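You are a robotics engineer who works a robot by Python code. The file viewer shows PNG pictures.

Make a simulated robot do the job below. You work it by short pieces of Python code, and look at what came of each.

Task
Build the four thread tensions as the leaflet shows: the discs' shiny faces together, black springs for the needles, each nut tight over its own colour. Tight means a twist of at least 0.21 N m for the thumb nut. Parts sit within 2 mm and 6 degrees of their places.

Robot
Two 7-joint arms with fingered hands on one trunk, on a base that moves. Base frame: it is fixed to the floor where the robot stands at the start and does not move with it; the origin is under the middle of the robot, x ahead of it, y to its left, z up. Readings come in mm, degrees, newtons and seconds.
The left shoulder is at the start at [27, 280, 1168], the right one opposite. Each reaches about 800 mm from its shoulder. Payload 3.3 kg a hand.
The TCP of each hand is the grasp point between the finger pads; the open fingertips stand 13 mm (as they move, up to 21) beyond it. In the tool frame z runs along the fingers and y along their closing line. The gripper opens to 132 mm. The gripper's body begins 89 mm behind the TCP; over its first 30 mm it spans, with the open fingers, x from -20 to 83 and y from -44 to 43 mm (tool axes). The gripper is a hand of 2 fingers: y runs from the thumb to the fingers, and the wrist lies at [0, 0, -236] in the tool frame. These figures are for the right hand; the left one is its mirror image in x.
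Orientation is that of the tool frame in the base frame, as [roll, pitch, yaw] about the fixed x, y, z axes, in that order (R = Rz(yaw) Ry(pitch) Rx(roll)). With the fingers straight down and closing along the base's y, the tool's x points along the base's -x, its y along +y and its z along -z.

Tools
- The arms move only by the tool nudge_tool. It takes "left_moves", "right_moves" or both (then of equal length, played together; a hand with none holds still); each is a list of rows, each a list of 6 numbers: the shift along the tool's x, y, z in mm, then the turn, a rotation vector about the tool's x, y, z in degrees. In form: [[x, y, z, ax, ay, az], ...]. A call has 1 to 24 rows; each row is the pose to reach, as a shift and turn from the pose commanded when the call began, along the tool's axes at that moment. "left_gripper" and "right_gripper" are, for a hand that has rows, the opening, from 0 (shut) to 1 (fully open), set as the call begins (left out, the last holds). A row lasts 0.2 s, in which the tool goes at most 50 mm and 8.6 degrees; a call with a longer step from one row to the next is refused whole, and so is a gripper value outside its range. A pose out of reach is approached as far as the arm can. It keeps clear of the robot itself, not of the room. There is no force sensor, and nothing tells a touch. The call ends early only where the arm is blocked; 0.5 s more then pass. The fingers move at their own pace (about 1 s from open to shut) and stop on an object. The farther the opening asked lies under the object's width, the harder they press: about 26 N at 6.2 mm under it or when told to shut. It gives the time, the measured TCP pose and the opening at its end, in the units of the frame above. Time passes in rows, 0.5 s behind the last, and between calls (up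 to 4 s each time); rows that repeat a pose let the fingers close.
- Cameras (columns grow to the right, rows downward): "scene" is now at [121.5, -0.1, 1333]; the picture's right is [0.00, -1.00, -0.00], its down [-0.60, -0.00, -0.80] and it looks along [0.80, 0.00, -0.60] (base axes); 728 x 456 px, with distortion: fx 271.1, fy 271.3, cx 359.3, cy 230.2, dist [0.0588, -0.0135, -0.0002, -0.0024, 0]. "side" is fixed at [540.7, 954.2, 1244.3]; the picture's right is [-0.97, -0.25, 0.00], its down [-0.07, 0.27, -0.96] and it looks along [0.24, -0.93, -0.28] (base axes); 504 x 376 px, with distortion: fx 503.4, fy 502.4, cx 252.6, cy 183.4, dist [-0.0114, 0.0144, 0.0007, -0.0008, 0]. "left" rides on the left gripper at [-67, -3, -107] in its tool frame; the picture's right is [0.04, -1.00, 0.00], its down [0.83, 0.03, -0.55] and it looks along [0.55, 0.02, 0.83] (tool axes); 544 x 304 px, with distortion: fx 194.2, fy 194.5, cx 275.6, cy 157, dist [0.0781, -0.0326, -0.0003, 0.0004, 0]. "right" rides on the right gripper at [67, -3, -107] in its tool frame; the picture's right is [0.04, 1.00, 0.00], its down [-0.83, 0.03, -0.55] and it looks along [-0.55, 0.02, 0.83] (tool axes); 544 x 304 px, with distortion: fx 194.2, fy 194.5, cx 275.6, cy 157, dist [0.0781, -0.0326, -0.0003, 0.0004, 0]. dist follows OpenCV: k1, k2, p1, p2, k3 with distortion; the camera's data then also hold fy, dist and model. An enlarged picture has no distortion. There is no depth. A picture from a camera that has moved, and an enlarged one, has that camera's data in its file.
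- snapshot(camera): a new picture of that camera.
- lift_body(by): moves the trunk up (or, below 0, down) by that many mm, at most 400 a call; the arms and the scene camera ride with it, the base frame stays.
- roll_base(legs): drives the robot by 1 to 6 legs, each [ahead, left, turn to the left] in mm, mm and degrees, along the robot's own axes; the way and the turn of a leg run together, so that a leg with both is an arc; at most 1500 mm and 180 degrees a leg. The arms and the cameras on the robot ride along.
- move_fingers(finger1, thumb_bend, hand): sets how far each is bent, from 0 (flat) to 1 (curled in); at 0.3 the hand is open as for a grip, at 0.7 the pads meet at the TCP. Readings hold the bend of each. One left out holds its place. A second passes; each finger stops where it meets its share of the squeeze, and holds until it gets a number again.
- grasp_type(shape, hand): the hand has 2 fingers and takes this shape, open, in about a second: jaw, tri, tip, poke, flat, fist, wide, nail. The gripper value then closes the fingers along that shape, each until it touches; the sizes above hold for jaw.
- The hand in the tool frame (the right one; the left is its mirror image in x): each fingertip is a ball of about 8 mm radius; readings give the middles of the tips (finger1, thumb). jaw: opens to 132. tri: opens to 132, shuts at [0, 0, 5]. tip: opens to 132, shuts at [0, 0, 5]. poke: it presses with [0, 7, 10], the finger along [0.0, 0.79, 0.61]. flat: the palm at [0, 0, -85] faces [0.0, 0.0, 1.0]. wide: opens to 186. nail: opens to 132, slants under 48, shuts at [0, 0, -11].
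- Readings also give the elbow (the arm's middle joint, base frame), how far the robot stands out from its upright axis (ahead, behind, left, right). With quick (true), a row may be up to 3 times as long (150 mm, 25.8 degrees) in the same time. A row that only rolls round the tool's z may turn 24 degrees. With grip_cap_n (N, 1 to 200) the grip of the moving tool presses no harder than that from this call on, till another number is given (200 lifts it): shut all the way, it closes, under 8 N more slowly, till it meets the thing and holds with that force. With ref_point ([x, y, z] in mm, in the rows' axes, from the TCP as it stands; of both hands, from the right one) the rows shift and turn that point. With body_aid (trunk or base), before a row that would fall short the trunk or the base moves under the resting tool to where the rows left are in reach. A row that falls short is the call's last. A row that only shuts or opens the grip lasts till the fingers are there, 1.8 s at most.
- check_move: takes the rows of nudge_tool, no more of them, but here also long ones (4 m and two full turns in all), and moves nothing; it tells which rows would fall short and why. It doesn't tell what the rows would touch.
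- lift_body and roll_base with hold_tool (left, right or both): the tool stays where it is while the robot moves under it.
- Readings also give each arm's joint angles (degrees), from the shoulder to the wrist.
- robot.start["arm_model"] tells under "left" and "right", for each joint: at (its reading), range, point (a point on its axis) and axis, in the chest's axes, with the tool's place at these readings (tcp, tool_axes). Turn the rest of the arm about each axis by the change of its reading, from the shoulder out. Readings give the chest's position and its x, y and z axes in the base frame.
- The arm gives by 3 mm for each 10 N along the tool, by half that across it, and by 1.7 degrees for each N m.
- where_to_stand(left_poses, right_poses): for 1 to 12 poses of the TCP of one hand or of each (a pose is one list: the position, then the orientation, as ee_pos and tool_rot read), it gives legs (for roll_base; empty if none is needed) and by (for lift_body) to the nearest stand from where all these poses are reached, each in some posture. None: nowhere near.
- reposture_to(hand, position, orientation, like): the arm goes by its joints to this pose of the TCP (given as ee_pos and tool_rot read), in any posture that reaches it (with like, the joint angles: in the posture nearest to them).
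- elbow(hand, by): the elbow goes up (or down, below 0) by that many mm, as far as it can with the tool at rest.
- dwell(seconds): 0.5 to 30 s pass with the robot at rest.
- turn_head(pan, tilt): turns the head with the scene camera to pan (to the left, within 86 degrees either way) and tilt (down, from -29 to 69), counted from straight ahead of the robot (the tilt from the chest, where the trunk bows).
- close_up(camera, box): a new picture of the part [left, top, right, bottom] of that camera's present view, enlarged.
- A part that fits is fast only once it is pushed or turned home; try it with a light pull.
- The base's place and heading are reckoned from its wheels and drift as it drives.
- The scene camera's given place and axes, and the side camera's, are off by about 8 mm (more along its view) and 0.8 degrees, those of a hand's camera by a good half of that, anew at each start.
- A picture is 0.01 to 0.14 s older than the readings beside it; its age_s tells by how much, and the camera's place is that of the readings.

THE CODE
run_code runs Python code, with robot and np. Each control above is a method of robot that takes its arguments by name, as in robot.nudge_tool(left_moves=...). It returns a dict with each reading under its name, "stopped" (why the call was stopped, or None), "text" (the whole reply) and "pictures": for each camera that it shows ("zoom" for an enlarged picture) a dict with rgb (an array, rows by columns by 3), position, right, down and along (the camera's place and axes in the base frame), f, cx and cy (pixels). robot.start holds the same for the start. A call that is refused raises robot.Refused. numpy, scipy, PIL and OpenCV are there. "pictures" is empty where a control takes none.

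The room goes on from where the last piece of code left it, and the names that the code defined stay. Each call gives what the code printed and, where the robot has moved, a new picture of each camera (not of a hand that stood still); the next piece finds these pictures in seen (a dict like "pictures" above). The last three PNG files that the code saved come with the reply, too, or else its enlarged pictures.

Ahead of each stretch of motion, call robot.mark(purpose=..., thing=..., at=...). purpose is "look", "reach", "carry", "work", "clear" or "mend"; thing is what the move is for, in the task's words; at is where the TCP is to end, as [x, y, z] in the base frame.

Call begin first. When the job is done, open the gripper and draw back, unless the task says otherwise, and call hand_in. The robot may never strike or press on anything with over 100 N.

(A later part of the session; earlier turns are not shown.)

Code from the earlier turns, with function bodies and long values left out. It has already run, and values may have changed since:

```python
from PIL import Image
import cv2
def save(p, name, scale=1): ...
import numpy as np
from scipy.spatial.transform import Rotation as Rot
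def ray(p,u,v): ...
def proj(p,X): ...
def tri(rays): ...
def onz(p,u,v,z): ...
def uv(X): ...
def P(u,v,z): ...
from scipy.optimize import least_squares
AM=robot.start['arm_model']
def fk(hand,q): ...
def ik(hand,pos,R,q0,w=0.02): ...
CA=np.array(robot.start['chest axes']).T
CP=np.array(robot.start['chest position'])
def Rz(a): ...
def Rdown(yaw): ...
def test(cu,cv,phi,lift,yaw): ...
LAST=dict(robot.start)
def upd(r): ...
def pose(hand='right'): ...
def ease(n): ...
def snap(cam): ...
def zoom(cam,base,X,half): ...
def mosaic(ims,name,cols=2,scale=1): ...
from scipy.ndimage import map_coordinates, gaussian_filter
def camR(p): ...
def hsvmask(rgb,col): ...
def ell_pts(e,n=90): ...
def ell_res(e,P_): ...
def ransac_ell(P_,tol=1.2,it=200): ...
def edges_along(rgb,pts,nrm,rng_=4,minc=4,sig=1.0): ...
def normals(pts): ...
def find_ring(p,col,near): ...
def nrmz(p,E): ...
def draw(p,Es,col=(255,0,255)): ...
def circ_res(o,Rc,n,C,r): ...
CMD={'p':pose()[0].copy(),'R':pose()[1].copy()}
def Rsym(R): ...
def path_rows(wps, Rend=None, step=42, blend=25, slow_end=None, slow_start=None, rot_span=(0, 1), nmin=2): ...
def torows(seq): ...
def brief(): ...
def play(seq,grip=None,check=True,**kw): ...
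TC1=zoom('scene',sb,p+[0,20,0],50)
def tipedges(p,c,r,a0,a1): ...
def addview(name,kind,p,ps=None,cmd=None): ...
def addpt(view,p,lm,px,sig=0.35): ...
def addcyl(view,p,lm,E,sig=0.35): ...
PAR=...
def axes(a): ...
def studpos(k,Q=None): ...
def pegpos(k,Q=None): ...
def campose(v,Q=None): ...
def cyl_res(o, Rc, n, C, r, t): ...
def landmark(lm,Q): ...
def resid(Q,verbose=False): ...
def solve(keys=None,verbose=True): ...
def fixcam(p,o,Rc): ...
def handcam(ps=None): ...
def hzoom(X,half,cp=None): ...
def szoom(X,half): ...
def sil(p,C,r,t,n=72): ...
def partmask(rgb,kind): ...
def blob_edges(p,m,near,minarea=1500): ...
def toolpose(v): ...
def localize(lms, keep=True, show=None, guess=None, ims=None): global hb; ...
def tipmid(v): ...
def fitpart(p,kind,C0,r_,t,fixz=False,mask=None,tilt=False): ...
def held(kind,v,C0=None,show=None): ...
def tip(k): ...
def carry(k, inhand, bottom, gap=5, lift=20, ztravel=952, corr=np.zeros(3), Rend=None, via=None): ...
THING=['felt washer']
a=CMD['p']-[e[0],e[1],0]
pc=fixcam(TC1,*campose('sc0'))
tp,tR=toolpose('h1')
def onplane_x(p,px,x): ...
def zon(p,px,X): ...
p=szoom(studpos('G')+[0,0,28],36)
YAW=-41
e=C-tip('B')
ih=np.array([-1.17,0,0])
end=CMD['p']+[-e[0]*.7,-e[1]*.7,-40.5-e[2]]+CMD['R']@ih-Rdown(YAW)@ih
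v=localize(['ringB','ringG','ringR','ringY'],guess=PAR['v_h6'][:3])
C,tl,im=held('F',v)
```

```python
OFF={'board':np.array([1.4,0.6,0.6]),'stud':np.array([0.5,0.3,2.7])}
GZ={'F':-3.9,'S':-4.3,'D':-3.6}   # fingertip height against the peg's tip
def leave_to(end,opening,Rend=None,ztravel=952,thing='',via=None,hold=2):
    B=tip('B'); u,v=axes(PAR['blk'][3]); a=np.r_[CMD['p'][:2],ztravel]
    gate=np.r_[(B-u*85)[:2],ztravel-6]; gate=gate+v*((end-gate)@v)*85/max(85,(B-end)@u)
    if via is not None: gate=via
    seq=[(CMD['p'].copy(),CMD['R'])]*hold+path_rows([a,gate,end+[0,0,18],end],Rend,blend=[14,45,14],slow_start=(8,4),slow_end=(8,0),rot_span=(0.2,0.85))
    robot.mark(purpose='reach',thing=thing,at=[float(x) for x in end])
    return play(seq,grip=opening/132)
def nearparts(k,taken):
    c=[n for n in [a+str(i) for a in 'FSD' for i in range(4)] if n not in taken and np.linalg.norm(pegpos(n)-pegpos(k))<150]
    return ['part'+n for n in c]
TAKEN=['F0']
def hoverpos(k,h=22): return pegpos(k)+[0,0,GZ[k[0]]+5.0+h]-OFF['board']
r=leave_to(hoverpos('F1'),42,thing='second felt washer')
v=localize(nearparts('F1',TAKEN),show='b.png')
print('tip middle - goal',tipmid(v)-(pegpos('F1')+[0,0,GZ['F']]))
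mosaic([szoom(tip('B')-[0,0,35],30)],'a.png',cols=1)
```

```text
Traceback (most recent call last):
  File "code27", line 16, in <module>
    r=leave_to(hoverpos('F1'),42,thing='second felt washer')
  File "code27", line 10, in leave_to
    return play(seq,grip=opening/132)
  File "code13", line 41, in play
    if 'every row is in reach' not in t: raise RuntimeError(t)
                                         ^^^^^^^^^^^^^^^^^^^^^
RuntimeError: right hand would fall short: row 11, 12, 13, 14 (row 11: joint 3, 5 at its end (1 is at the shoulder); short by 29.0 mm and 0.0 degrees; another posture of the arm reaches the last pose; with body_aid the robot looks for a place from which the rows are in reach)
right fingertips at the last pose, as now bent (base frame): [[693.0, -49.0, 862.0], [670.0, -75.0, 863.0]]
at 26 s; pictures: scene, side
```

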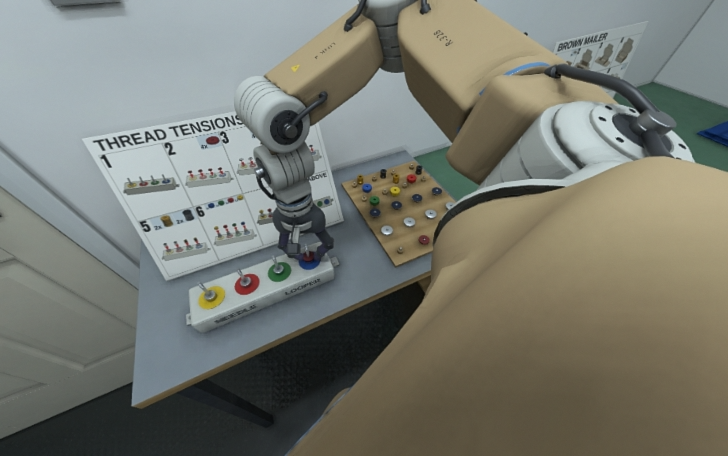

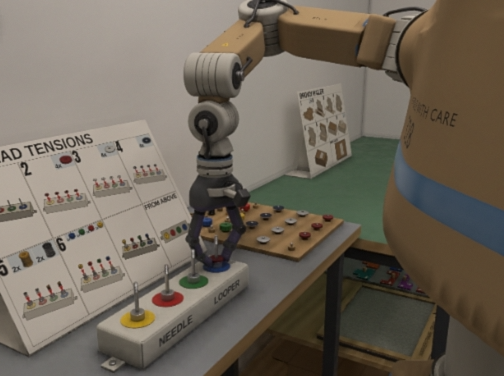

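```python
RG=np.array(AM['right']['range'])
def ikm(pos,R,q0):
    # the posture with the most room to the limits and to the shoulder's lock at joint 2 = 90
    def marg(q): 
        m=np.minimum(q-RG[:,0],RG[:,1]-q)[:6]; m[1]=min(m[1],88-q[1]); m[3]=min(m[3]*1.3,q[3]-25); return m
    def f(q):
        p,Rq,_=fk('right',q); return np.r_[p-pos,200*Rot.from_matrix(Rq@R.T).as_rotvec(),0.3*np.exp(-marg(q)/10)]
    s=least_squares(f,q0,max_nfev=60); return s.x,marg(s.x).min()-np.linalg.norm(s.fun[:6])*3
def test2(x,y,hd,lift,tgs,yaw=-41,verbose=False):
    H=Rz(hd); out=[]
    for k,X in tgs.items():
        Xc=CA.T@(H.T@(X-[x,y,0])-CP-[0,0,lift]); q,m=ikm(Xc,CA.T@H.T@Rdown(yaw),np.array([115,50,-120,110,-65,5,100.])); out.append(m)
        if verbose: print('  %6s'%k,np.round(q),'%.0f'%m)
    return np.array(out)
TA={'F0':pegpos('F0'),'F0up':pegpos('F0')+[0,0,35],'F1':pegpos('F1')+[0,0,25],'F3':pegpos('F3')+[0,0,25],'S3':pegpos('S3')+[0,0,25],'D3':pegpos('D3'),'gate':np.array([770,110,945.]),'B':tip('B')+[0,0,30],'Y':tip('Y')-[0,0,40],'Yup':tip('Y')+[0,0,30]}
print(test2(395.5,381.8,14.4,60,TA,verbose=True))
import time; t0=time.time(); res=[]
for hd in (0,-8,-15):
  for su,sv in ((200,440),(240,440),(200,410),(170,440)):
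    for lift in (30,110):
        sh=P(su,sv,0); c=sh-Rz(hd)@np.array([27,-280,0]); m=test2(c[0],c[1],hd,lift,TA); res.append((m.min(),hd,su,sv,lift,c,m))
for a in sorted(res,key=lambda a:-a[0])[:10]: print(np.round(a[0]),a[1:5],np.round(a[5]),np.round(uv(a[5])),np.round(a[6]))
print(time.time()-t0)
```

```text
F0 [ 108.   88. -130.  131.  -71.  -15.   96.] 0
    F0up [ 51.  90. -62. 135. -80.  -9. 100.] -2
      F1 [ 72. 103. -90. 128. -72.  -9.  80.] -15
      F3 [ 60. 116. -91. 108. -58.   4.  49.] -30
      S3 [ 74. 104. -92.  91. -70.   4.  43.] -17
      D3 [ 104.   89. -125.   68.  -68.    9.   36.] -1
    gate [ 127.   57. -131.  130.  -70.    7.  123.] 14
       B [ 122.   39. -127.  120.  -65.   12.  131.] 19
       Y [ 102.    1. -123.   73.  -61.   19.  129.] 23
     Yup [ 114.    1. -124.   77.  -61.   28.  132.] 23
[  0.33  -2.22 -14.73 -29.77 -16.54  -1.02  13.91  19.45  22.91  22.69]
-3.0 (-8, 240, 440, 110) [499. 399.   0.] [515. 379.   0.] [24. 20. 13. -3. 11. 26. 22. 25.  2.  4.]
-3.0 (-15, 240, 440, 30) [534. 395.   0.] [520. 413.   0.] [13.  9. 12.  0. 11. 17. 18. 29. -3. -2.]
-4.0 (-15, 240, 440, 110) [534. 395.   0.] [520. 413.   0.] [23. 20. 19.  5. 18. 26. 23. 26. -4. -3.]
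-7.0 (0, 200, 410, 110) [421. 367.   0.] [463. 311.   0.] [24. 21. 15. -3. 10. 26. 22. 24. -7. -3.]
-7.0 (-8, 200, 440, 30) [489. 360.   0.] [475. 379.   0.] [11.  7. 12. -5.  8. 16. 22. 28. -7. -6.]
-7.0 (-8, 240, 440, 30) [499. 399.   0.] [515. 379.   0.] [13.  9.  8. -7.  7. 16. 18. 26.  4.  4.]
-8.0 (0, 200, 440, 110) [450. 359.   0.] [463. 341.   0.] [24. 19. 12. -8.  4. 19. 22. 25. -3.  0.]
-8.0 (0, 200, 410, 30) [421. 367.   0.] [463. 311.   0.] [17. 14.  9. -8.  6. 16. 21. 24. -3. -2.]
-8.0 (-8, 200, 440, 110) [489. 360.   0.] [475. 379.   0.] [23. 19. 20. -0. 13. 26. 24. 26. -8. -7.]
-10.0 (0, 240, 440, 110) [460. 398.   0.] [503. 341.   0.] [ 19.  17.   4. -10.   7.  19.  20.  24.   9.  11.]
65.29713010787964
at 26 s; pictures: none, as the robot has not moved
```

```python
_m=AM['right']; AX=np.array(_m['axis']); AX/=np.linalg.norm(AX,axis=1)[:,None]; PT=np.array(_m['point']); AT=np.array(_m['at']); TCP0=np.array(_m['tcp']); TA0=np.array(_m['tool_axes']).T
U_,_,V_=np.linalg.svd(TA0); TA0=U_@V_
KX=np.array([[[0,-a[2],a[1]],[a[2],0,-a[0]],[-a[1],a[0],0]] for a in AX]); MID=RG.mean(1); HALF=(RG[:,1]-RG[:,0])/2
def fkb(q):
    N=len(q); R=np.tile(np.eye(3),(N,1,1)); t=np.zeros((N,3)); ax=np.zeros((N,7,3)); pt=np.zeros((N,7,3))
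    for i in range(7):
        ax[:,i]=R@AX[i]; pt[:,i]=R@PT[i]+t; a=np.radians(q[:,i]-AT[i])[:,None,None]
        R=R@(np.eye(3)+np.sin(a)*KX[i]+(1-np.cos(a))*(KX[i]@KX[i])); t=pt[:,i]-R@PT[i]
    p=R@TCP0+t; J=np.concatenate([np.cross(ax,p[:,None]-pt),200*ax],2).transpose(0,2,1)
    return p,R@TA0,J,pt
def track(q,X,Rt,it=12,gain=1.0):
    for k in range(it+2):
        p,R,J,pt=fkb(q); e=np.concatenate([X-p,200*Rot.from_matrix(Rt@R.transpose(0,2,1)).as_rotvec()],1)
        Jp=J.transpose(0,2,1)@np.linalg.inv(J@J.transpose(0,2,1)+25*np.eye(6)); dq=np.degrees((Jp@e[...,None])[...,0])
        if k<it:
            n=np.linalg.svd(J)[2][:,-1]; z=(q-MID)/HALF; z[:,6]*=0.5
            g=(6*z**5/HALF*n).sum(1); h=(30*z**4/HALF**2*n*n).sum(1)+1e-5; dq=dq-n*np.clip(gain*g/h,-4,4)[:,None]
        dq*=np.minimum(1,15/np.abs(dq).max(1))[:,None]; q=np.clip(q+dq,RG[:,0],RG[:,1])
    p,R,J,pt=fkb(q); return q,np.linalg.norm(X-p,axis=1),pt
def simulate(stands,route,q0=None,yaw=-41):
    stands=np.array(stands,float); N=len(stands); H=Rot.from_euler('z',stands[:,2:3],degrees=True).as_matrix()
    q=np.tile(LAST['right_joint angles'] if q0 is None else q0,(N,1)).astype(float); Qs=[];Es=[];Ps=[]
    CA2=Rot.from_euler('y',-1.1,degrees=True).as_matrix()
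    for j,X in enumerate(route):
        Xc=((H.transpose(0,2,1)@(X-np.c_[stands[:,:2],np.zeros(N)])[...,None])[...,0]-np.c_[np.full(N,7.),np.zeros(N),1168+stands[:,3]])@CA2
        q,e,pt=track(q,Xc,CA2.T@H.transpose(0,2,1)@Rdown(yaw),it=40 if j==0 else 6); Qs.append(q);Es.append(e);Ps.append(pt[:,3])
    return np.array(Qs),np.array(Es),np.array(Ps)
def dens(pts,st=45):
    out=[pts[0]]
    for a,b in zip(pts[:-1],pts[1:]):
        n=int(np.ceil(np.linalg.norm(b-a)/st)); out+=[a+(b-a)*(i+1)/n for i in range(n)]
    return out
up=lambda X,h:X+[0,0,h]
gate=np.array([772,108,946.])
routeA=dens([up(tip('B'),-38),up(tip('B'),30),gate,up(pegpos('F1'),40),pegpos('F1'),up(pegpos('F1'),25),up(pegpos('F3'),40),pegpos('F3'),up(pegpos('F3'),25),up(pegpos('D3'),40),pegpos('D3'),up(pegpos('D3'),25),gate,up(tip('B'),30),up(tip('Y'),30),up(tip('Y'),-38)])
Qs,Es,Ps=simulate([[395.5,381.8,14.4,60]],routeA); print(np.round(Qs[[0,3,6,9,10,13,14],0]))
def score(Qs,Es):
    m=np.minimum(Qs-RG[:,0],RG[:,1]-Qs)[...,:6].copy(); m[...,3]=np.minimum(m[...,3]*1.3,Qs[...,3]-25)
    jump=np.abs(np.diff(Qs[...,:6],axis=0)).max((0,2)); return m.min((0,2))-3*Es.max(0),jump
stands=[];meta=[]
for hd in (14.4,5,-5,-15):
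  for su in (180,220,260,300):
    for sv in (420,450,480,510,540):
      for lift in (60,100,140,180,220):
        c=P(su,sv,0)-Rz(hd)@np.array([22,-280,0]); stands.append([c[0],c[1],hd,lift]); meta.append((hd,su,sv,lift))
t0=time.time(); Qs,Es,Ps=simulate(stands,routeA); sc_,jump=score(Qs,Es); print(time.time()-t0)
for i in np.argsort(-(sc_-0.5*np.clip(jump-14,0,None)))[:16]: print(meta[i],np.round(stands[i]),np.round(uv(np.r_[stands[i][:2],0]))[:2],'margin %.0f jump %.0f'%(sc_[i],jump[i]),'J2max %.0f'%Qs[:,i,1].max(),'J4',np.round([Qs[:,i,3].min(),Qs[:,i,3].max()]),'J3',np.round([Qs[:,i,2].min(),Qs[:,i,2].max()]))
```

```text
[[ 103.   40. -121.  114.  -66.    1.  127.]
 [ 118.   49. -125.  124.  -70.    9.  127.]
 [ 116.   77. -122.  133.  -82.    0.  110.]
 [  65.  103.  -82.  129.  -74.   -6.   82.]
 [  43.  100.  -75.  125.  -61.  -11.   79.]
 [  22.  117.  -70.  118.  -41.    4.   64.]
 [  24.  119.  -76.  111.  -38.   10.   56.]]
5.299731969833374
(14.4, 260, 480, 220) [440. 393.  14. 220.] [493. 323.] margin 19 jump 19 J2max 95 J4 [ 45. 121.] J3 [-116.  -61.]
(14.4, 260, 510, 220) [469. 385.  14. 220.] [493. 353.] margin 18 jump 21 J2max 96 J4 [ 58. 127.] J3 [-118.  -59.]
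(14.4, 300, 510, 220) [479. 424.  14. 220.] [533. 353.] margin 18 jump 21 J2max 95 J4 [ 44. 128.] J3 [-117.  -58.]
(5, 260, 480, 220) [485. 404.   5. 220.] [516. 364.] margin 16 jump 19 J2max 92 J4 [ 42. 121.] J3 [-118.  -62.]
(5, 260, 510, 220) [514. 396.   5. 220.] [516. 394.] margin 17 jump 21 J2max 94 J4 [ 55. 127.] J3 [-119.  -61.]
(5, 260, 480, 180) [485. 404.   5. 180.] [516. 364.] margin 16 jump 21 J2max 100 J4 [ 55. 128.] J3 [-120.  -60.]
(14.4, 220, 480, 180) [430. 354.  14. 180.] [453. 323.] margin 17 jump 22 J2max 103 J4 [ 51. 128.] J3 [-119.  -61.]
(5, 260, 450, 180) [456. 412.   5. 180.] [516. 334.] margin 15 jump 21 J2max 97 J4 [ 40. 121.] J3 [-119.  -58.]
(14.4, 220, 510, 220) [459. 346.  14. 220.] [453. 353.] margin 15 jump 21 J2max 96 J4 [ 46. 126.] J3 [-118.  -61.]
(5, 260, 540, 220) [543. 388.   5. 220.] [516. 424.] margin 15 jump 22 J2max 96 J4 [ 65. 132.] J3 [-121.  -61.]
(14.4, 260, 480, 180) [440. 393.  14. 180.] [493. 323.] margin 15 jump 22 J2max 103 J4 [ 58. 128.] J3 [-119.  -53.]
(14.4, 260, 450, 180) [411. 400.  14. 180.] [493. 293.] margin 16 jump 24 J2max 101 J4 [ 43. 121.] J3 [-118.  -59.]
(5, 300, 510, 220) [524. 435.   5. 220.] [556. 394.] margin 15 jump 21 J2max 94 J4 [ 40. 128.] J3 [-119.  -62.]
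(14.4, 220, 540, 220) [488. 338.  14. 220.] [453. 383.] margin 15 jump 23 J2max 96 J4 [ 54. 131.] J3 [-119.  -60.]
(14.4, 260, 540, 220) [498. 377.  14. 220.] [493. 383.] margin 15 jump 23 J2max 96 J4 [ 68. 132.] J3 [-119.  -60.]
(-5, 300, 540, 220) [602. 431.  -5. 220.] [572. 470.] margin 13 jump 20 J2max 93 J4 [ 50. 133.] J3 [-123.  -63.]
at 26 s; pictures: none, as the robot has not moved
```

```python
CA2=Rot.from_euler('y',-1.1,degrees=True).as_matrix()
def swivel(stand,X,yaw=-41,N=60):
    H=Rz(stand[2]); Xc=CA2.T@(H.T@(X-[stand[0],stand[1],0])-[7,0,1168+stand[3]]); Rt=CA2.T@H.T@Rdown(yaw)
    rng=np.random.default_rng(1); q=np.c_[rng.uniform(-20,130,N),rng.uniform(0,85,N),rng.uniform(-130,40,N),rng.uniform(60,120,N),rng.uniform(-70,30,N),rng.uniform(-100,20,N),np.zeros(N)]
    for k in range(40):
        p,R,J,pt=fkb(q); e=np.concatenate([Xc-p,200*Rot.from_matrix(Rt@R.transpose(0,2,1)).as_rotvec()],1)
        dq=np.degrees((J.transpose(0,2,1)@np.linalg.inv(J@J.transpose(0,2,1)+25*np.eye(6))@e[...,None])[...,0]); q=q+dq*np.minimum(1,15/np.abs(dq).max(1))[:,None]
    p,R,J,pt=fkb(q); q=(q+180)%360-180; ok=(np.linalg.norm(Xc-p,axis=1)<0.5)&(q[:,3]>5)&(q[:,1]<130)&(np.abs(q[:,4])<90)
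    q=q[ok]; el=pt[ok,3]; o=np.argsort(el[:,2]); return q[o],el[o]
st=[440,393,14.4,220]
for k in ('F0up','F3','D3','gate','B','Y','Yup'):
    q,el=swivel(st,TA[k]); print(k)
    for i in np.linspace(0,len(q)-1,6).astype(int): print('    ',np.round(q[i]),np.round(el[i]))
```

```text
F0up
     [ -5. -17.  64. 116. -27. -99. -74.] [   4. -218. -285.]
     [  -1.  -18.   71.  115.  -39. -100.  -68.] [  21. -215. -284.]
     [ -21.   10.   14.  112.   73. -104. -117.] [ -62. -336. -276.]
     [-14.  75. -33. 114. -52. -31.  71.] [  18. -558.  -91.]
     [ 29.  80. -85. 115. -41. -28.  76.] [  55. -563.  -64.]
     [ 89.  36. 164. 116.  17. -24. 102.] [ 246. -458.  -28.]
F3
     [  -0.    7.   87.   89.   -7.  -97. -114.] [  18. -344. -285.]
     [  3.  15. 103.  79. -71. -98. -67.] [  25. -381. -274.]
     [-56.  54.  32.  83. -59. -16.  18.] [-102. -526. -107.]
     [  46.   92. -126.   89.  -11.    2.   53.] [  11. -572.  -18.]
     [  3.  92. -86.  89.  -9.   3.  55.] [  18. -572.  -17.]
     [-65.  95. -25.  89.  -1.   3.  60.] [  40. -571.  -16.]
D3
     [  7.  28.  68.  52. -18. -81. -88.] [  55. -441. -240.]
     [  2.  39.  59.  39. -50. -68. -51.] [  37. -483. -208.]
     [  5.  56.  13.  25. -63. -30. -19.] [  58. -524. -155.]
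     [ 12.  64. -37.  33. -57.   3.  11.] [  67. -535. -132.]
     [ 31.  72. -90.  48. -35.  20.  42.] [  75. -548.  -99.]
     [  61.   67. -155.   54.    1.   26.   76.] [ 111. -544.  -80.]
gate
     [  -9.   -4.   20.  123.   -3. -114.  -52.] [  -4. -267. -291.]
     [  -2.  -17.   38.  123.  -32. -115.  -45.] [  31. -212. -283.]
     [ -10.   22.  -10.  122.   49. -117.  -66.] [  -5. -384. -272.]
     [  18.  -28.   70.  120.  -71. -120.  -36.] [ 111. -166. -251.]
     [ 51.  62. -79. 120. -78. -26. 108.] [ 143. -525.  -96.]
     [ 106.   32. -171.  123.  -18.  -17.  122.] [ 261. -432.   44.]
B
     [  -3.    1.    0.  117.    2. -116.  -37.] [  31. -285. -291.]
     [  -1.  -11.   15.  117.  -24. -117.  -28.] [  40. -233. -287.]
     [   2.  -17.   24.  116.  -38. -118.  -24.] [  53. -207. -280.]
     [  14.  -29.   47.  113.  -70. -123.  -15.] [  98. -159. -252.]
     [ 63.  46. -88. 112. -81. -22. 120.] [ 216. -469.  -98.]
     [ 103.   23. -156.  117.  -29.  -10.  134.] [ 285. -386.   40.]
Y
     [ 20.  -9. -22.  70.   1. -93. -12.] [ 138. -225. -259.]
     [ 21.  -9. -18.  69. -19. -93.   4.] [ 143. -228. -257.]
     [ 26.  -8. -14.  63. -50. -91.  31.] [ 165. -235. -246.]
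     [ 28. -21. -19.  53.  71. -81. -78.] [ 164. -165. -223.]
     [ 53.   3. -69.  48. -77. -38.  90.] [ 256. -266. -165.]
     [-100. -175.   42.   65.  -43.   10.  134.] [ 296. -235.  -67.]
Yup
     [  21.   -9.  -21.   84.   -0. -108.  -11.] [ 143. -222. -256.]
     [  22.   -7.  -29.   83.   18. -108.  -22.] [ 149. -230. -255.]
     [  24.   -6.  -34.   82.   31. -109.  -31.] [ 156. -234. -252.]
     [  23.  -17.    0.   78.  -52. -110.   22.] [ 152. -193. -243.]
     [ 65.   6. -80.  65. -86. -24. 111.] [ 284. -285. -115.]
     [ -87. -178.   44.   79.  -44.   12.  140.] [ 306. -249.   -3.]
at 26 s; pictures: none, as the robot has not moved
```

```python
def chk(wps,Rend=None,**kw):
    seq=path_rows(wps,Rend,**kw)[:24]; t=robot.check_move(right_moves=torows(seq))['text'].split('\n')[0]; return len(seq),t[:150]
a=np.r_[CMD['p'][:2],950]
for k in ('F1','F2','F3','S1','S3','D3'):
    end=hoverpos(k)
    print(k,'direct',chk([a,[772,108,944],end+[0,0,18],end],blend=[14,45,14]))
    print(k,'low   ',chk([a,[785,120,944],[765,40,880],end+[0,0,5],end],blend=[14,45,45,14]))
    print(k,'wide  ',chk([a,[800,120,944],[790,10,885],end+[0,0,8],end],blend=[14,45,45,14]))
```

```text
F1 direct (11, 'right hand would fall short: row 8, 9, 10, 11 (row 8: joint 3, 5 at its end (1 is at the shoulder); short by 21.0 mm and 0.0 degrees; another posture ')
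F1 low    (11, 'every row is in reach')
F1 wide   (12, 'every row is in reach')
F2 direct (13, 'right hand would fall short: row 8, 9, 10, 11, 12, 13 (row 8: joint 3, 5 at its end (1 is at the shoulder); short by 16.0 mm and 0.0 degrees; another ')
F2 low    (13, 'every row is in reach')
F2 wide   (13, 'every row is in reach')
F3 direct (14, 'right hand would fall short: row 8, 9, 10, 11, 12, 13, 14 (row 8: joint 3, 5 at its end (1 is at the shoulder); short by 34.0 mm and 0.0 degrees; anot')
F3 low    (14, 'every row is in reach')
F3 wide   (14, 'every row is in reach')
S1 direct (11, 'right hand would fall short: row 9 (row 9: joint 3, 5 at its end (1 is at the shoulder); short by 19.0 mm and 0.0 degrees; another posture of the arm ')
S1 low    (11, 'every row is in reach')
S1 wide   (11, 'every row is in reach')
S3 direct (14, 'right hand would fall short: row 8, 9, 10, 11, 12, 13, 14 (row 8: joint 3, 5 at its end (1 is at the shoulder); short by 21.0 mm and 0.0 degrees; anot')
S3 low    (14, 'every row is in reach')
S3 wide   (14, 'every row is in reach')
D3 direct (14, 'right hand would fall short: row 9, 10, 11, 12, 13, 14 (row 9: joint 3, 5 at its end (1 is at the shoulder); short by 32.0 mm and 0.0 degrees; another')
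D3 low    (14, 'every row is in reach')
D3 wide   (14, 'every row is in reach')
at 26 s; pictures: scene, side
```

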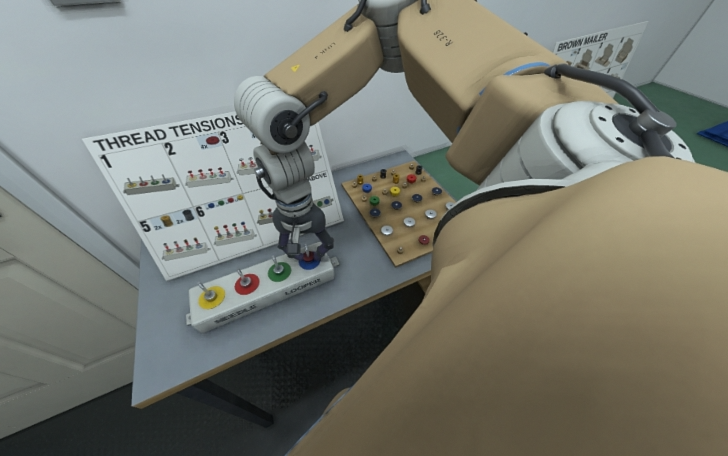

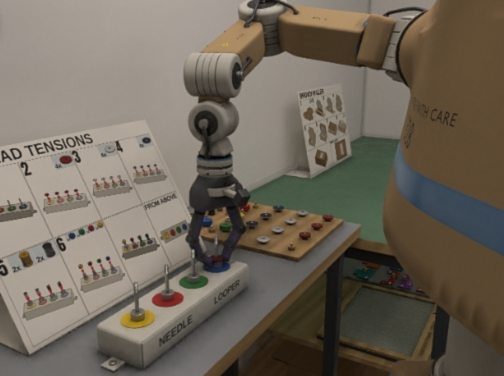

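```python
g1=np.array([790,120,944.]); g2=np.array([770,30,890.])
routeA=dens([up(tip('B'),-38),up(tip('B'),30),g1,g2,up(pegpos('F1'),35),pegpos('F1'),up(pegpos('F1'),25),up(pegpos('F3'),35),pegpos('F3'),up(pegpos('F3'),25),up(pegpos('D3'),35),pegpos('D3'),up(pegpos('D3'),25),g2,g1,up(tip('B'),30),up(tip('Y'),30),up(tip('Y'),-38)])
stands=[[395.5,381.8,14.4,l] for l in (60,90,110,130,150)]
Qs,Es,Ps=simulate(stands,routeA); sc_,jump=score(Qs,Es)
for i,s in enumerate(stands): print(s,'%.0f %.0f'%(sc_[i],jump[i]),np.round(Qs[:,i].min(0)),np.round(Qs[:,i].max(0)))
```

```text
[395.5, 381.8, 14.4, 60] -536 24 [ -66.   40. -126.   74.  -81.  -11.   52.] [118. 147.  58. 129. -29.  25. 139.]
[395.5, 381.8, 14.4, 90] -594 38 [ -66.   40. -124.   72.  -76.  -13.   46.] [111. 147.  54. 126. -23.  24. 140.]
[395.5, 381.8, 14.4, 110] 10 30 [  -3.    0. -122.   58.  -74.  -15.   29.] [106. 112. -28. 123. -22.  21. 132.]
[395.5, 381.8, 14.4, 130] 15 23 [  -1.   -1. -121.   56.  -69.  -16.   30.] [102. 108. -42. 121. -21.  18. 130.]
[395.5, 381.8, 14.4, 150] 16 24 [   0.   -2. -120.   53.  -68.  -17.   31.] [ 98. 105. -50. 118. -20.  16. 129.]
at 26 s; pictures: none, as the robot has not moved
```

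```python
robot.mark(purpose='clear',thing='felt washer on the blue stud',at=[float(x) for x in CMD['p']+[0,0,70]])
play([(CMD['p'],CMD['R'])],grip=42/132)
r=upd(robot.lift_body(by=70)); CMD['p']=CMD['p']+[0,0,70]; brief(); print(LAST['chest position'])
def gates(X,z):
    # the bend of the way between the studs and a place X on the board
    B=tip('B'); u,v=axes(PAR['blk'][3]); f=85/max(85,(B-X)@u)
    g=np.r_[(B-u*85)[:2],z-8]+v*max(0,(X-B)@v)*f+v*8
    return g
def leave_to(end,opening,Rend=None,ztravel=950,thing='',via=None,hold=2,rise=True):
    a=np.r_[CMD['p'][:2],ztravel]; g=gates(end,ztravel) if via is None else via
    u,v=axes(PAR['blk'][3]); m=g+(end-g)*min(0.6,95/np.linalg.norm((end-g)[:2])); m[2]=end[2]+26; m+=v*max(0,(tip('B')-m)@v-12)*0.6
    w=([a] if rise else [])+[g,m,end+[0,0,14],end]
    seq=[(CMD['p'].copy(),CMD['R'])]*hold+path_rows(w,Rend,blend=([14] if rise else [])+[45,45,25],slow_start=(8,4),slow_end=(8,0),rot_span=(0.2,0.85))
    robot.mark(purpose='reach',thing=thing,at=[float(x) for x in end])
    return play(seq,grip=None if opening is None else opening/132)
r=leave_to(hoverpos('F1'),None,thing='second felt washer',hold=0,rise=False)
v=localize(nearparts('F1',TAKEN),show='b.png')
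print('tip middle - goal',tipmid(v)-(pegpos('F1')+[0,0,GZ['F']]))
mosaic([szoom(tip('B')-[0,0,35],30)],'a.png',cols=1)
```

```text
t 26.9 tcp [799.1 188.9 882.5] [179.5, -0.1, 139.0] meas-cmd [0.07 0.09 0.81] w 42.9 tips [[0.3, 29.3, 5.5], [-0.3, -30.0, 4.7]] q [104.5, 41.5, -120.0, 116.0, -66.3, -0.2, 127.0]
t 28.3 tcp [800.7 187.5 952.3] [179.6, -0.2, 139.0] meas-cmd [ 1.67 -1.31  0.61] w 42.8 tips [[0.3, 29.3, 5.5], [-0.3, -30.0, 4.7]] q [87.1, 45.0, -95.2, 113.1, -83.5, -5.3, 123.2]
[400.7, 386.2, 1297.4]
t 31.5 tcp [682.8 -61.3 866.5] [179.8, -0.1, 139.1] meas-cmd [ 2.23 -0.05 -0.84] w 42.8 tips [[0.3, 29.3, 5.5], [-0.3, -30.0, 4.7]] q [76.6, 95.9, -113.3, 118.6, -55.6, -15.3, 72.8]
h8 corr [-0.4   0.27  1.58  0.15 -0.11 -0.09] partF1:86/86 0.10 partF3:51/101 0.11 partS0:58/92 0.05 partS1:81/81 0.08 partS2:93/93 0.04 partS3:85/85 0.04 partD1:36/36 0.05 partD2:43/43 0.03
tip middle - goal [ 0.22 -0.61 22.04]
at 31 s; pictures: scene, right, left, side, b.png, a.png
```

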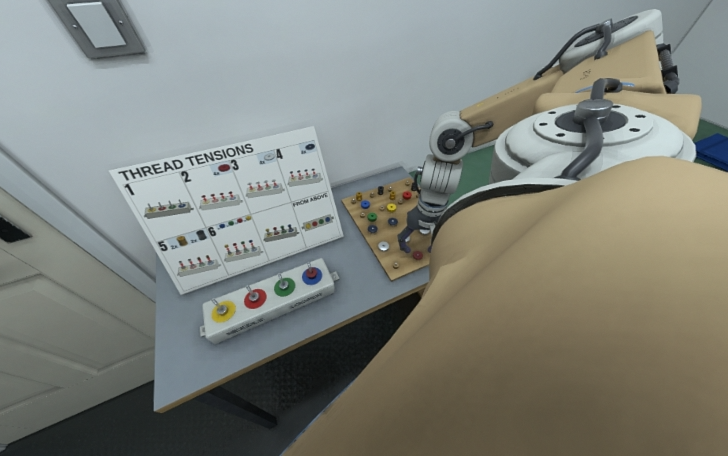

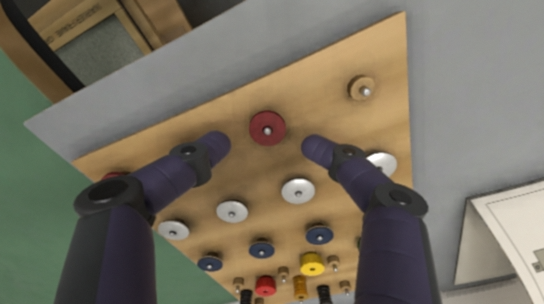

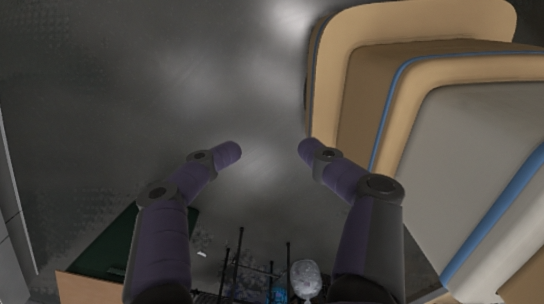

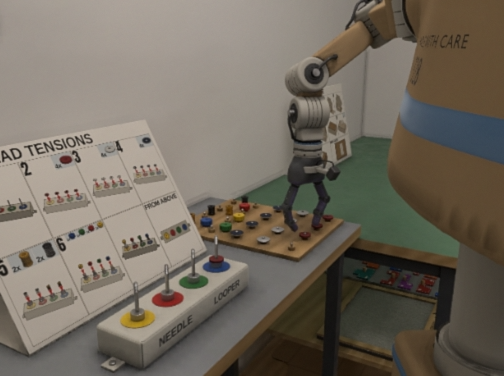

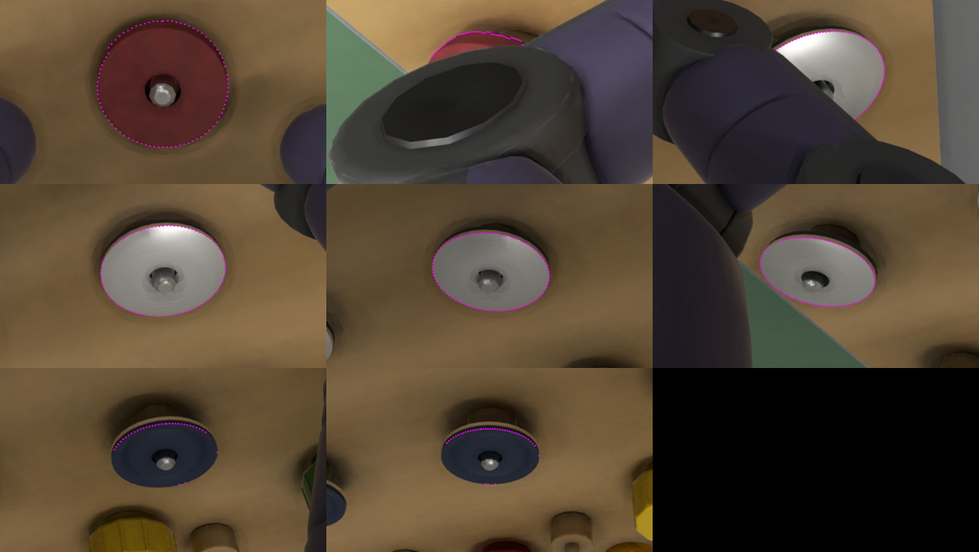

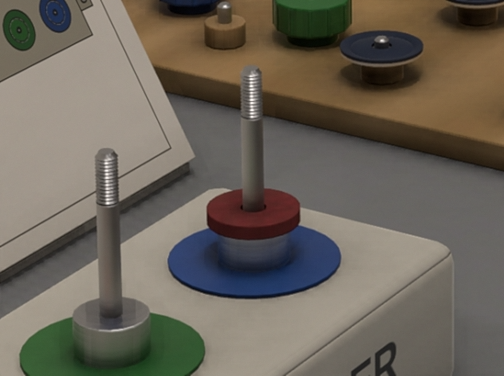

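```python
BOT={'F':3.8,'S':1.8,'D':3.9}   # from the fitted outline's height down to the part's underside
def pick(k,v,force=12):
    goal=pegpos(k)+[0,0,GZ[k[0]]]; d=goal-tipmid(v); a=CMD['p']+[d[0],d[1],0]
    robot.mark(purpose='reach',thing=THING[0],at=[float(x) for x in CMD['p']+d])
    play([(a+[0,0,d[2]*s],CMD['R']) for s in (0.25,0.55,0.82,1)])
    v=localize(nearparts(k,TAKEN+[k]),guess=PAR['v_'+v][:3]); e=tipmid(v)-goal; et=CMD['R'].T@e; print('tips - goal, tool axes',et)
    if abs(et[0])>1.2 or abs(et[1])>2.2 or abs(et[2])>1.0:
        play([(CMD['p']-e,CMD['R'])])
    play([(CMD['p'],CMD['R'])],grip=0,grip_cap_n=force); TAKEN.append(k)
    v=localize(nearparts(k,TAKEN),guess=PAR['v_'+v][:3]); C,tl,im=held(k[0],v); tp,tR=toolpose(v)
    OFF['board']=tp-CMD['p']
    return tR.T@(C-tp),tl,im
def carry(k,ih,bottom,gap=4,lift=20,ztravel=950,Rend=None,via=None):
    R=CMD['R'] if Rend is None else Rend
    end=tip(k)+[0,0,gap]-R@np.array([ih[0],ih[1],bottom])-OFF.get('stud'+k,OFF['stud'])
    a=CMD['p']+[0,0,lift]; top=np.r_[end[:2],max(ztravel,end[2]+12)]; g=gates(a,top[2]) if via is None else via
    u,v=axes(PAR['blk'][3]); m=g+(a-g)*min(0.6,95/np.linalg.norm((a-g)[:2])); m[2]=a[2]+28; m+=v*max(0,(tip('B')-m)@v-12)*0.6
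    w=[a,m,g]; bl=[14,45,40]
    if k!='B': w.append(np.r_[tip('B')[:2]-u[:2]*20,top[2]]); bl.append(30)
    robot.mark(purpose='carry',thing=THING[0],at=[float(x) for x in end])
    return play(path_rows(w+[top,end],Rend,blend=bl+[16],slow_start=(6,8),slow_end=(8,0),rot_span=(0.1,0.85)))
RINGS=['ringB','ringG','ringR','ringY']
def atstud(kind,k,dz=0,show=True):
    v=localize(RINGS); C,tl,im=held(kind,v); e=C-tip(k); print('part - stud tip',e)
    OFF['stud'+k]=toolpose(v)[0]-CMD['p']
    if show: mosaic([im,szoom(tip(k)+[0,0,dz],28)],'a.png')
    return e,tl
ih,tl,im=pick('F1','h8'); Image.fromarray(im).save('b.png')
assert abs(tl).max()<4 and 15<LAST['right_width']<26
carry('Y',ih,ih[2]+BOT['F'])
e,tl=atstud('F','Y')
```

```text
t 32.6 tcp [681.9 -60.3 845.8] [179.8, -0.2, 139.1] meas-cmd [1.55 0.34 0.5 ] w 42.8 tips [[0.3, 29.3, 5.5], [-0.3, -30.0, 4.7]] q [73.6, 92.7, -116.3, 115.6, -49.3, -16.2, 71.7]
h9 corr [-0.07  0.26  0.47  0.12 -0.12  0.04] partF2:70/135 0.04 partS0:53/90 0.04 partS1:87/87 0.04 partS2:84/84 0.04 partS3:67/86 0.07 partD1:40/40 0.02 partD2:44/44 0.02
tips - goal, tool axes [ 0.52  0.06 -0.23]
t 34.1 tcp [682.  -60.1 846.1] [179.8, -0.1, 139.1] meas-cmd [1.65 0.54 0.8 ] w 20.1 tips [[0.2, 17.0, 5.5], [-0.2, -17.7, 3.4]] q [73.7, 92.8, -116.3, 115.6, -49.3, -16.2, 71.7]
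h10 corr [ 0.22  0.51  0.35  0.19 -0.1  -0.02] partF3:51/83 0.07 partS0:52/80 0.03 partS1:83/83 0.05 partS2:83/83 0.03 partS3:53/84 0.06 partD0:5/54 0.20 partD1:40/40 0.03 partD2:45/45 0.02
held top centre in tool [-0.7  -0.18  2.97] tilt [-0.05 -0.15] +- [0.17 0.17 0.47 0.61 0.83] n 53 53 rms 0.06
t 38.5 tcp [853.5 379.6 932.6] [179.8, -0.1, 139.1] meas-cmd [0.   1.04 1.79] w 19.7 tips [[0.2, 17.0, 5.5], [-0.2, -17.7, 3.4]] q [94.0, 2.8, -113.6, 68.3, -68.8, 11.6, 122.3]
h11 corr [-0.2   0.13  0.78  0.06 -0.03 -0.07] ringB:24/47 0.02 ringG:47/66 0.03 ringR:49/78 0.05 ringY:47/77 0.05
held top centre in tool [-0.9  -0.2   3.39] tilt [ 0.17 -0.66] +- [0.13 0.13 0.36 0.62 0.67] n 42 42 rms 0.03
part - stud tip [-0.56  0.74  7.25]
at 39 s; pictures: scene, right, side, b.png, a.png
```

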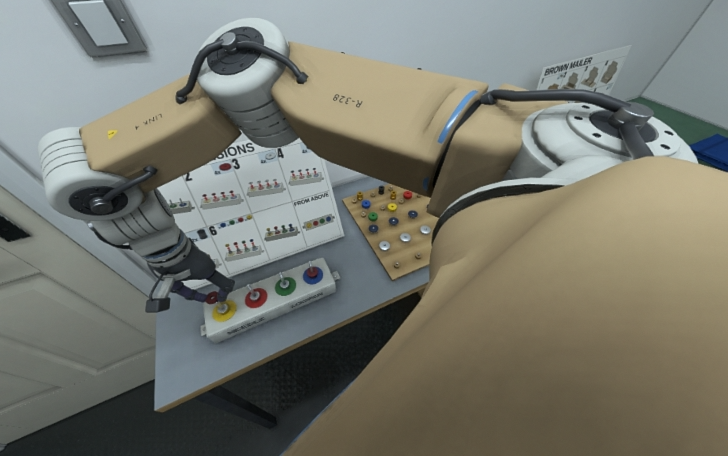

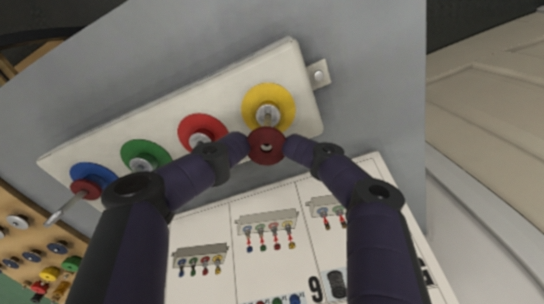

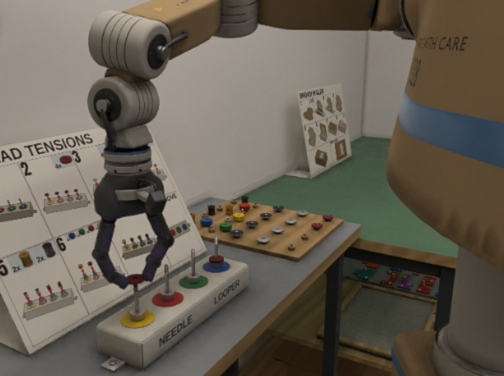

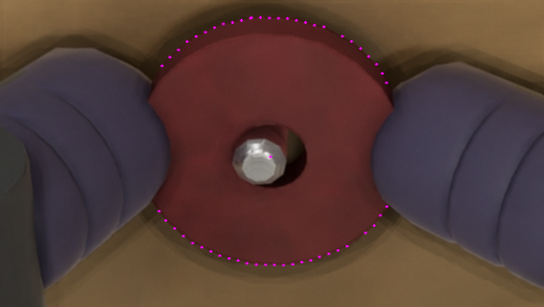

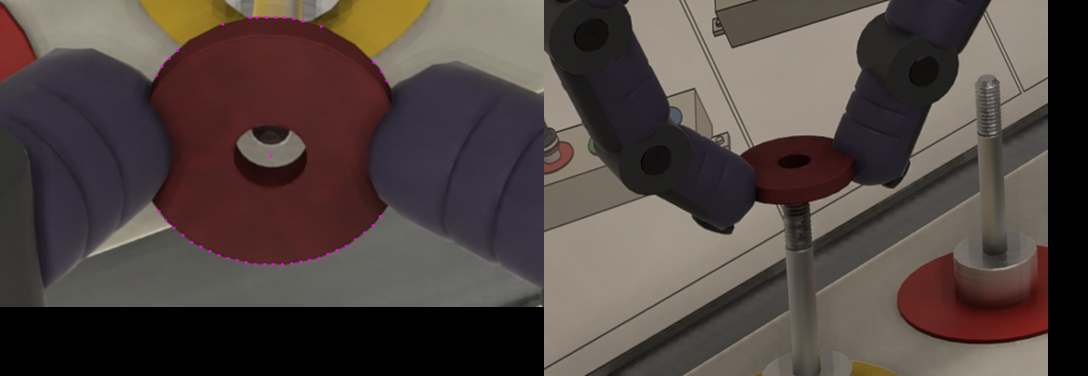

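```python
SEAT={'F':-45.0,'S':-41.1,'D':-37.2}   # the underside's place against the stud's tip
def thread(kind,k,e,drop=0.6):
    a=CMD['p']-0.75*np.array([e[0],e[1],0]); gap=e[2]-BOT[kind]; D=gap+7
    robot.mark(purpose='carry',thing=THING[0],at=[float(x) for x in a+[0,0,SEAT[kind]-gap]])
    play([(a-[0,0,z],CMD['R']) for z in (0.12*D,0.35*D,0.65*D,D)])
    e2,tl=atstud(kind,k,show=False)
    assert abs(e2[2]-(e[2]-D))<2.0 and np.hypot(e2[0],e2[1])<1.3 and abs(tl).max()<5, 'not threaded'
    end=CMD['p']+[-0.7*e2[0],-0.7*e2[1],SEAT[kind]+drop+BOT[kind]-e2[2]]
    play(path_rows([end],slow_start=(6,0),slow_end=(3,1.5),step=11))
    return atstud(kind,k,-35)
e,tl=thread('F','Y',e)
```

```text
t 39.8 tcp [855.2 378.4 922.4] [179.8, -0.1, 139.1] meas-cmd [1.28 0.39 2.04] w 19.7 tips [[0.2, 17.0, 5.5], [-0.2, -17.7, 3.4]] q [92.7, 2.5, -114.2, 67.1, -68.0, 11.1, 121.6]
h12 corr [-0.88 -0.19  1.41  0.06 -0.03 -0.07] ringB:24/49 0.03 ringG:47/66 0.03 ringR:53/88 0.05 ringY:53/81 0.05
held top centre in tool [-0.71 -0.13  3.37] tilt [ 0.27 -0.51] +- [0.13 0.13 0.34 0.57 0.63] n 47 47 rms 0.03
part - stud tip [ 0.36 -0.6  -2.3 ]
t 41.0 tcp [855.2 377.9 885.1] [179.9, -0.1, 139.1] meas-cmd [ 1.54 -0.53  3.03] w 19.4 tips [[0.2, 17.0, 5.5], [-0.2, -17.7, 3.4]] q [87.8, 0.8, -116.3, 62.1, -64.8, 9.4, 119.3]
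h13 corr [-1.1   0.4   1.    0.04 -0.02 -0.09] ringB:21/42 0.02 ringG:54/76 0.02 ringR:52/86 0.04 ringY:47/80 0.04
held top centre in tool [ 43.6   12.26 -72.09] tilt [-0.49 60.  ] +- [0.37 0.57 0.6  2.83 1.46] n 20 29 rms 0.12
part - stud tip [-25.19  37.65  35.57]
at 41 s; pictures: scene, right, side, a.png
```

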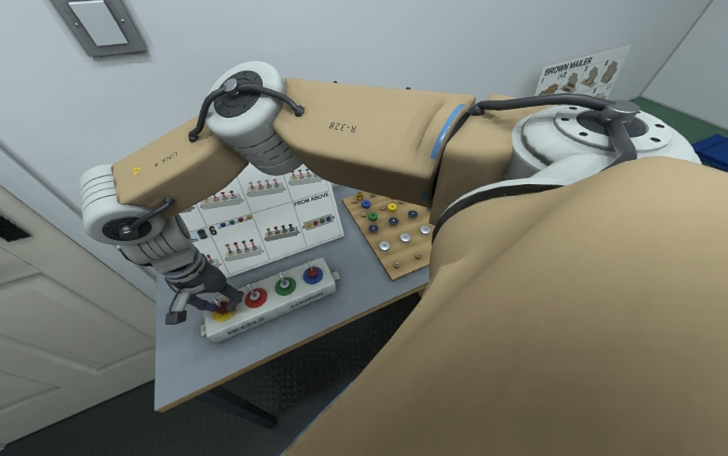

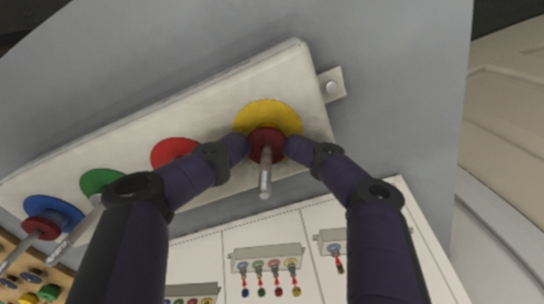

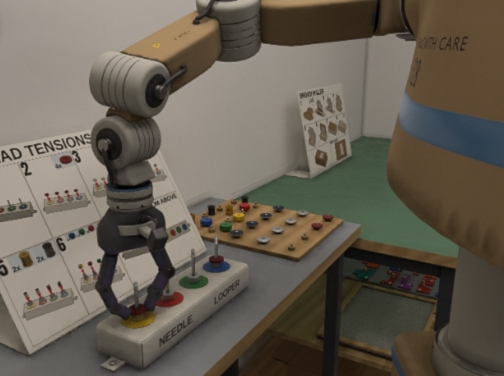

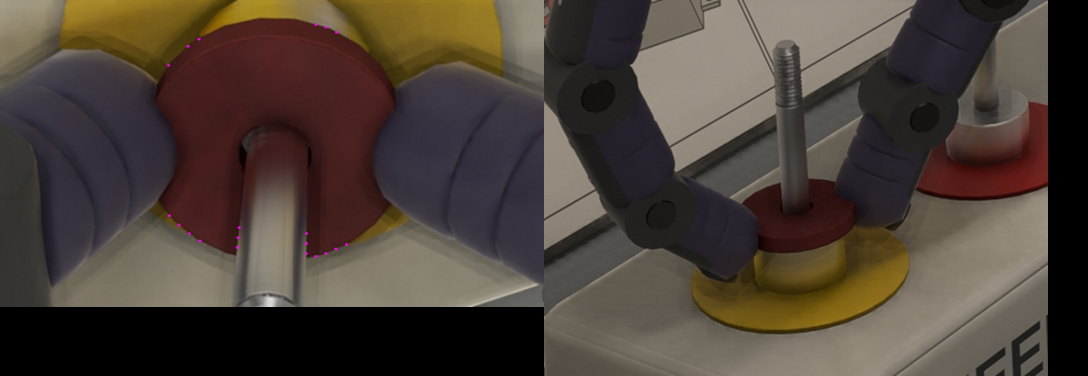

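```python
def held(kind,v,C0=None,show=None):
    g=PAR[{'F':'felt','S':'disc','D':'ddisc'}[kind]]; r_,t=g[0],max(g[2],0.01)
    tp,tR=toolpose(v); C0=tp+tR@np.array([-0.7,0,{'F':2.8,'S':4.3,'D':2.9}[kind]]) if C0 is None else C0
    p=hzoom(C0,20,campose(v)); m=partmask(p['rgb'],kind); o,Rc=p['position'],camR(p)
    gate_=np.zeros(m.shape,np.uint8); cv2.fillPoly(gate_,[sil(p,C0+[0,0,1.5],r_+2.5,t+3).astype(np.int32)],1); m=m&(gate_>0)
    cs,_=cv2.findContours(m.astype(np.uint8),cv2.RETR_EXTERNAL,cv2.CHAIN_APPROX_NONE); Es=[]
    for c in cs:
        if cv2.contourArea(c)<800: continue
        c=gaussian_filter(c[:,0].astype(float),(3,0),mode='wrap'); E,ok=edges_along(p['rgb'],c[::7],normals(c)[::7],2.5,minc=1.8); Es.append(E[ok])
    E=np.concatenate(Es); n=nrmz(p,E)
    d=n@Rc.T; X=o+d*((C0[2]-t/2-o[2])/d[:,2])[:,None]; a=(X-C0)@tR
    keep=(np.abs(a[:,0])>0.5*r_)&(np.abs(cyl_res(o,Rc,n,C0,r_,t))<2.3); E=E[keep]; n=n[keep]
    def f(x):
        Rt=Rot.from_rotvec(tR@np.radians([x[3],x[4],0])).as_matrix(); C=x[:3]
        return np.r_[cyl_res(C+Rt.T@(o-C),Rt.T@Rc,n,C,r_,t)/0.1,x[3]/3,x[4]/10,(C-C0)/2]
    x=np.r_[C0,0,0]
    for fs in (6,2,1): s=least_squares(f,x,loss='cauchy',f_scale=fs); x=s.x
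    res=f(x)[:-5]*0.1; ok=np.abs(res)<0.25
    print('held: in tool',tR.T@(x[:3]-tp),'tilt',x[3:],'n',ok.sum(),len(ok),'rms %.2f'%res[ok].std())
    return x[:3],x[3:],draw(p,[E[ok],proj(p,x[:3])])
C,tl,im=held('F','h13'); print(C-tip('Y'))
def leave_to(end,opening,Rend=None,ztravel=950,thing='',via=None,hold=2,rise=True):
    a=np.r_[CMD['p'][:2],ztravel]; g=gates(end,ztravel) if via is None else via
    u,v=axes(PAR['blk'][3]); m=g+(end-g)*min(0.6,95/np.linalg.norm((end-g)[:2])); m[2]=end[2]+26; m+=v*max(0,(tip('B')-m)@v-12)*0.6
    w=[a]; bl=[14]
    if (a-tip('B'))@u>30: w.append(np.r_[tip('B')[:2]-u[:2]*20,ztravel]); bl.append(30)
    seq=[(CMD['p'].copy(),CMD['R'])]*hold+path_rows(w+[g,m,end+[0,0,14],end],Rend,blend=bl+[40,45,25],slow_start=(9,2),slow_end=(8,0),rot_span=(0.2,0.85),step=46)
    robot.mark(purpose='reach',thing=thing,at=[float(x) for x in end])
    return play(seq,grip=None if opening is None else opening/132)
def fetch(k,stud,opening,name,prev):
    THING[0]=name
    leave_to(hoverpos(k),opening,thing=name)
    done=szoom(tip(prev)-[0,0,32],30)
    v=localize(nearparts(k,TAKEN)); e=tipmid(v)-(pegpos(k)+[0,0,GZ[k[0]]]); print('hover',e); assert np.hypot(e[0],e[1])<4
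    ih,tl,im=pick(k,v); mosaic([done,im],'b.png',scale=0.7)
    assert abs(tl).max()<4 and 15<LAST['right_width']<29
    carry(stud,ih,ih[2]+BOT[k[0]])
    return atstud(k[0],stud)
e,tl=fetch('F2','R',42,'felt washer','Y')
```

```text
held: in tool [-0.76 -0.07  3.29] tilt [0.62 0.21] n 31 36 rms 0.03
[  0.22  -0.51 -39.93]
t 46.6 tcp [ 663.  -125.7  868.1] [179.8, -0.1, 139.1] meas-cmd [ 1.12 -0.91  1.3 ] w 42.4 tips [[0.1, 29.2, 4.9], [0.0, -28.4, 3.9]] q [93.7, 106.7, -125.6, 110.0, -59.2, -11.2, 55.6]
h14 corr [ 0.54  2.25 -0.84  0.12 -0.1  -0.09] partF2:86/86 0.10 partS0:78/78 0.05 partS1:56/85 0.04 partS2:82/82 0.08 partS3:93/93 0.05 partD2:35/35 0.02 partD3:37/37 0.02
hover [ 0.03  0.65 21.92]
t 47.6 tcp [ 663.3 -123.5  843.7] [179.8, -0.2, 139.1] meas-cmd [ 1.45  1.94 -1.17] w 42.5 tips [[0.1, 29.2, 4.9], [0.0, -28.4, 3.9]] q [87.3, 102.5, -127.7, 107.4, -50.1, -10.2, 56.0]
h15 corr [ 0.84  0.24  1.42  0.12 -0.12 -0.06] partF3:66/126 0.07 partS0:86/86 0.03 partS1:53/91 0.04 partS2:90/90 0.04 partS3:80/80 0.03 partD2:38/38 0.02 partD3:46/46 0.02
tips - goal, tool axes [0.09 1.05 0.22]
t 49.4 tcp [ 663.2 -123.7  843.8] [179.6, 0.0, 139.1] meas-cmd [ 1.35  1.74 -1.07] w 19.0 tips [[0.0, 17.5, 4.6], [-0.8, -18.4, 4.9]] q [87.3, 102.6, -127.7, 107.4, -50.1, -10.3, 55.9]
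h16 corr [ 0.93  0.2   1.08  0.12  0.   -0.03] partS0:84/84 0.03 partS1:53/80 0.05 partS2:91/91 0.05 partS3:83/83 0.05 partD1:9/41 0.02 partD2:39/39 0.02 partD3:37/37 0.02
held: in tool [-0.18  0.23  1.9 ] tilt [ 0.97 -1.04] n 70 70 rms 0.06
t 54.0 tcp [836.9 314.7 931.3] [179.7, 0.0, 139.1] meas-cmd [1.33 0.04 1.56] w 18.9 tips [[0.0, 17.5, 4.6], [-0.8, -18.4, 4.9]] q [93.3, 17.0, -110.9, 87.0, -69.7, 3.6, 125.3]
h17 corr [-0.24 -0.04  1.52  0.04 -0.01 -0.08] ringB:44/78 0.03 ringG:47/71 0.03 ringR:50/71 0.06 ringY:45/75 0.04
held: in tool [-0.52  0.15  2.31] tilt [ 0.37 -2.02] n 55 64 rms 0.03
part - stud tip [ 0.8  -0.58  7.77]
at 54 s; pictures: scene, right, side, b.png, a.png
```

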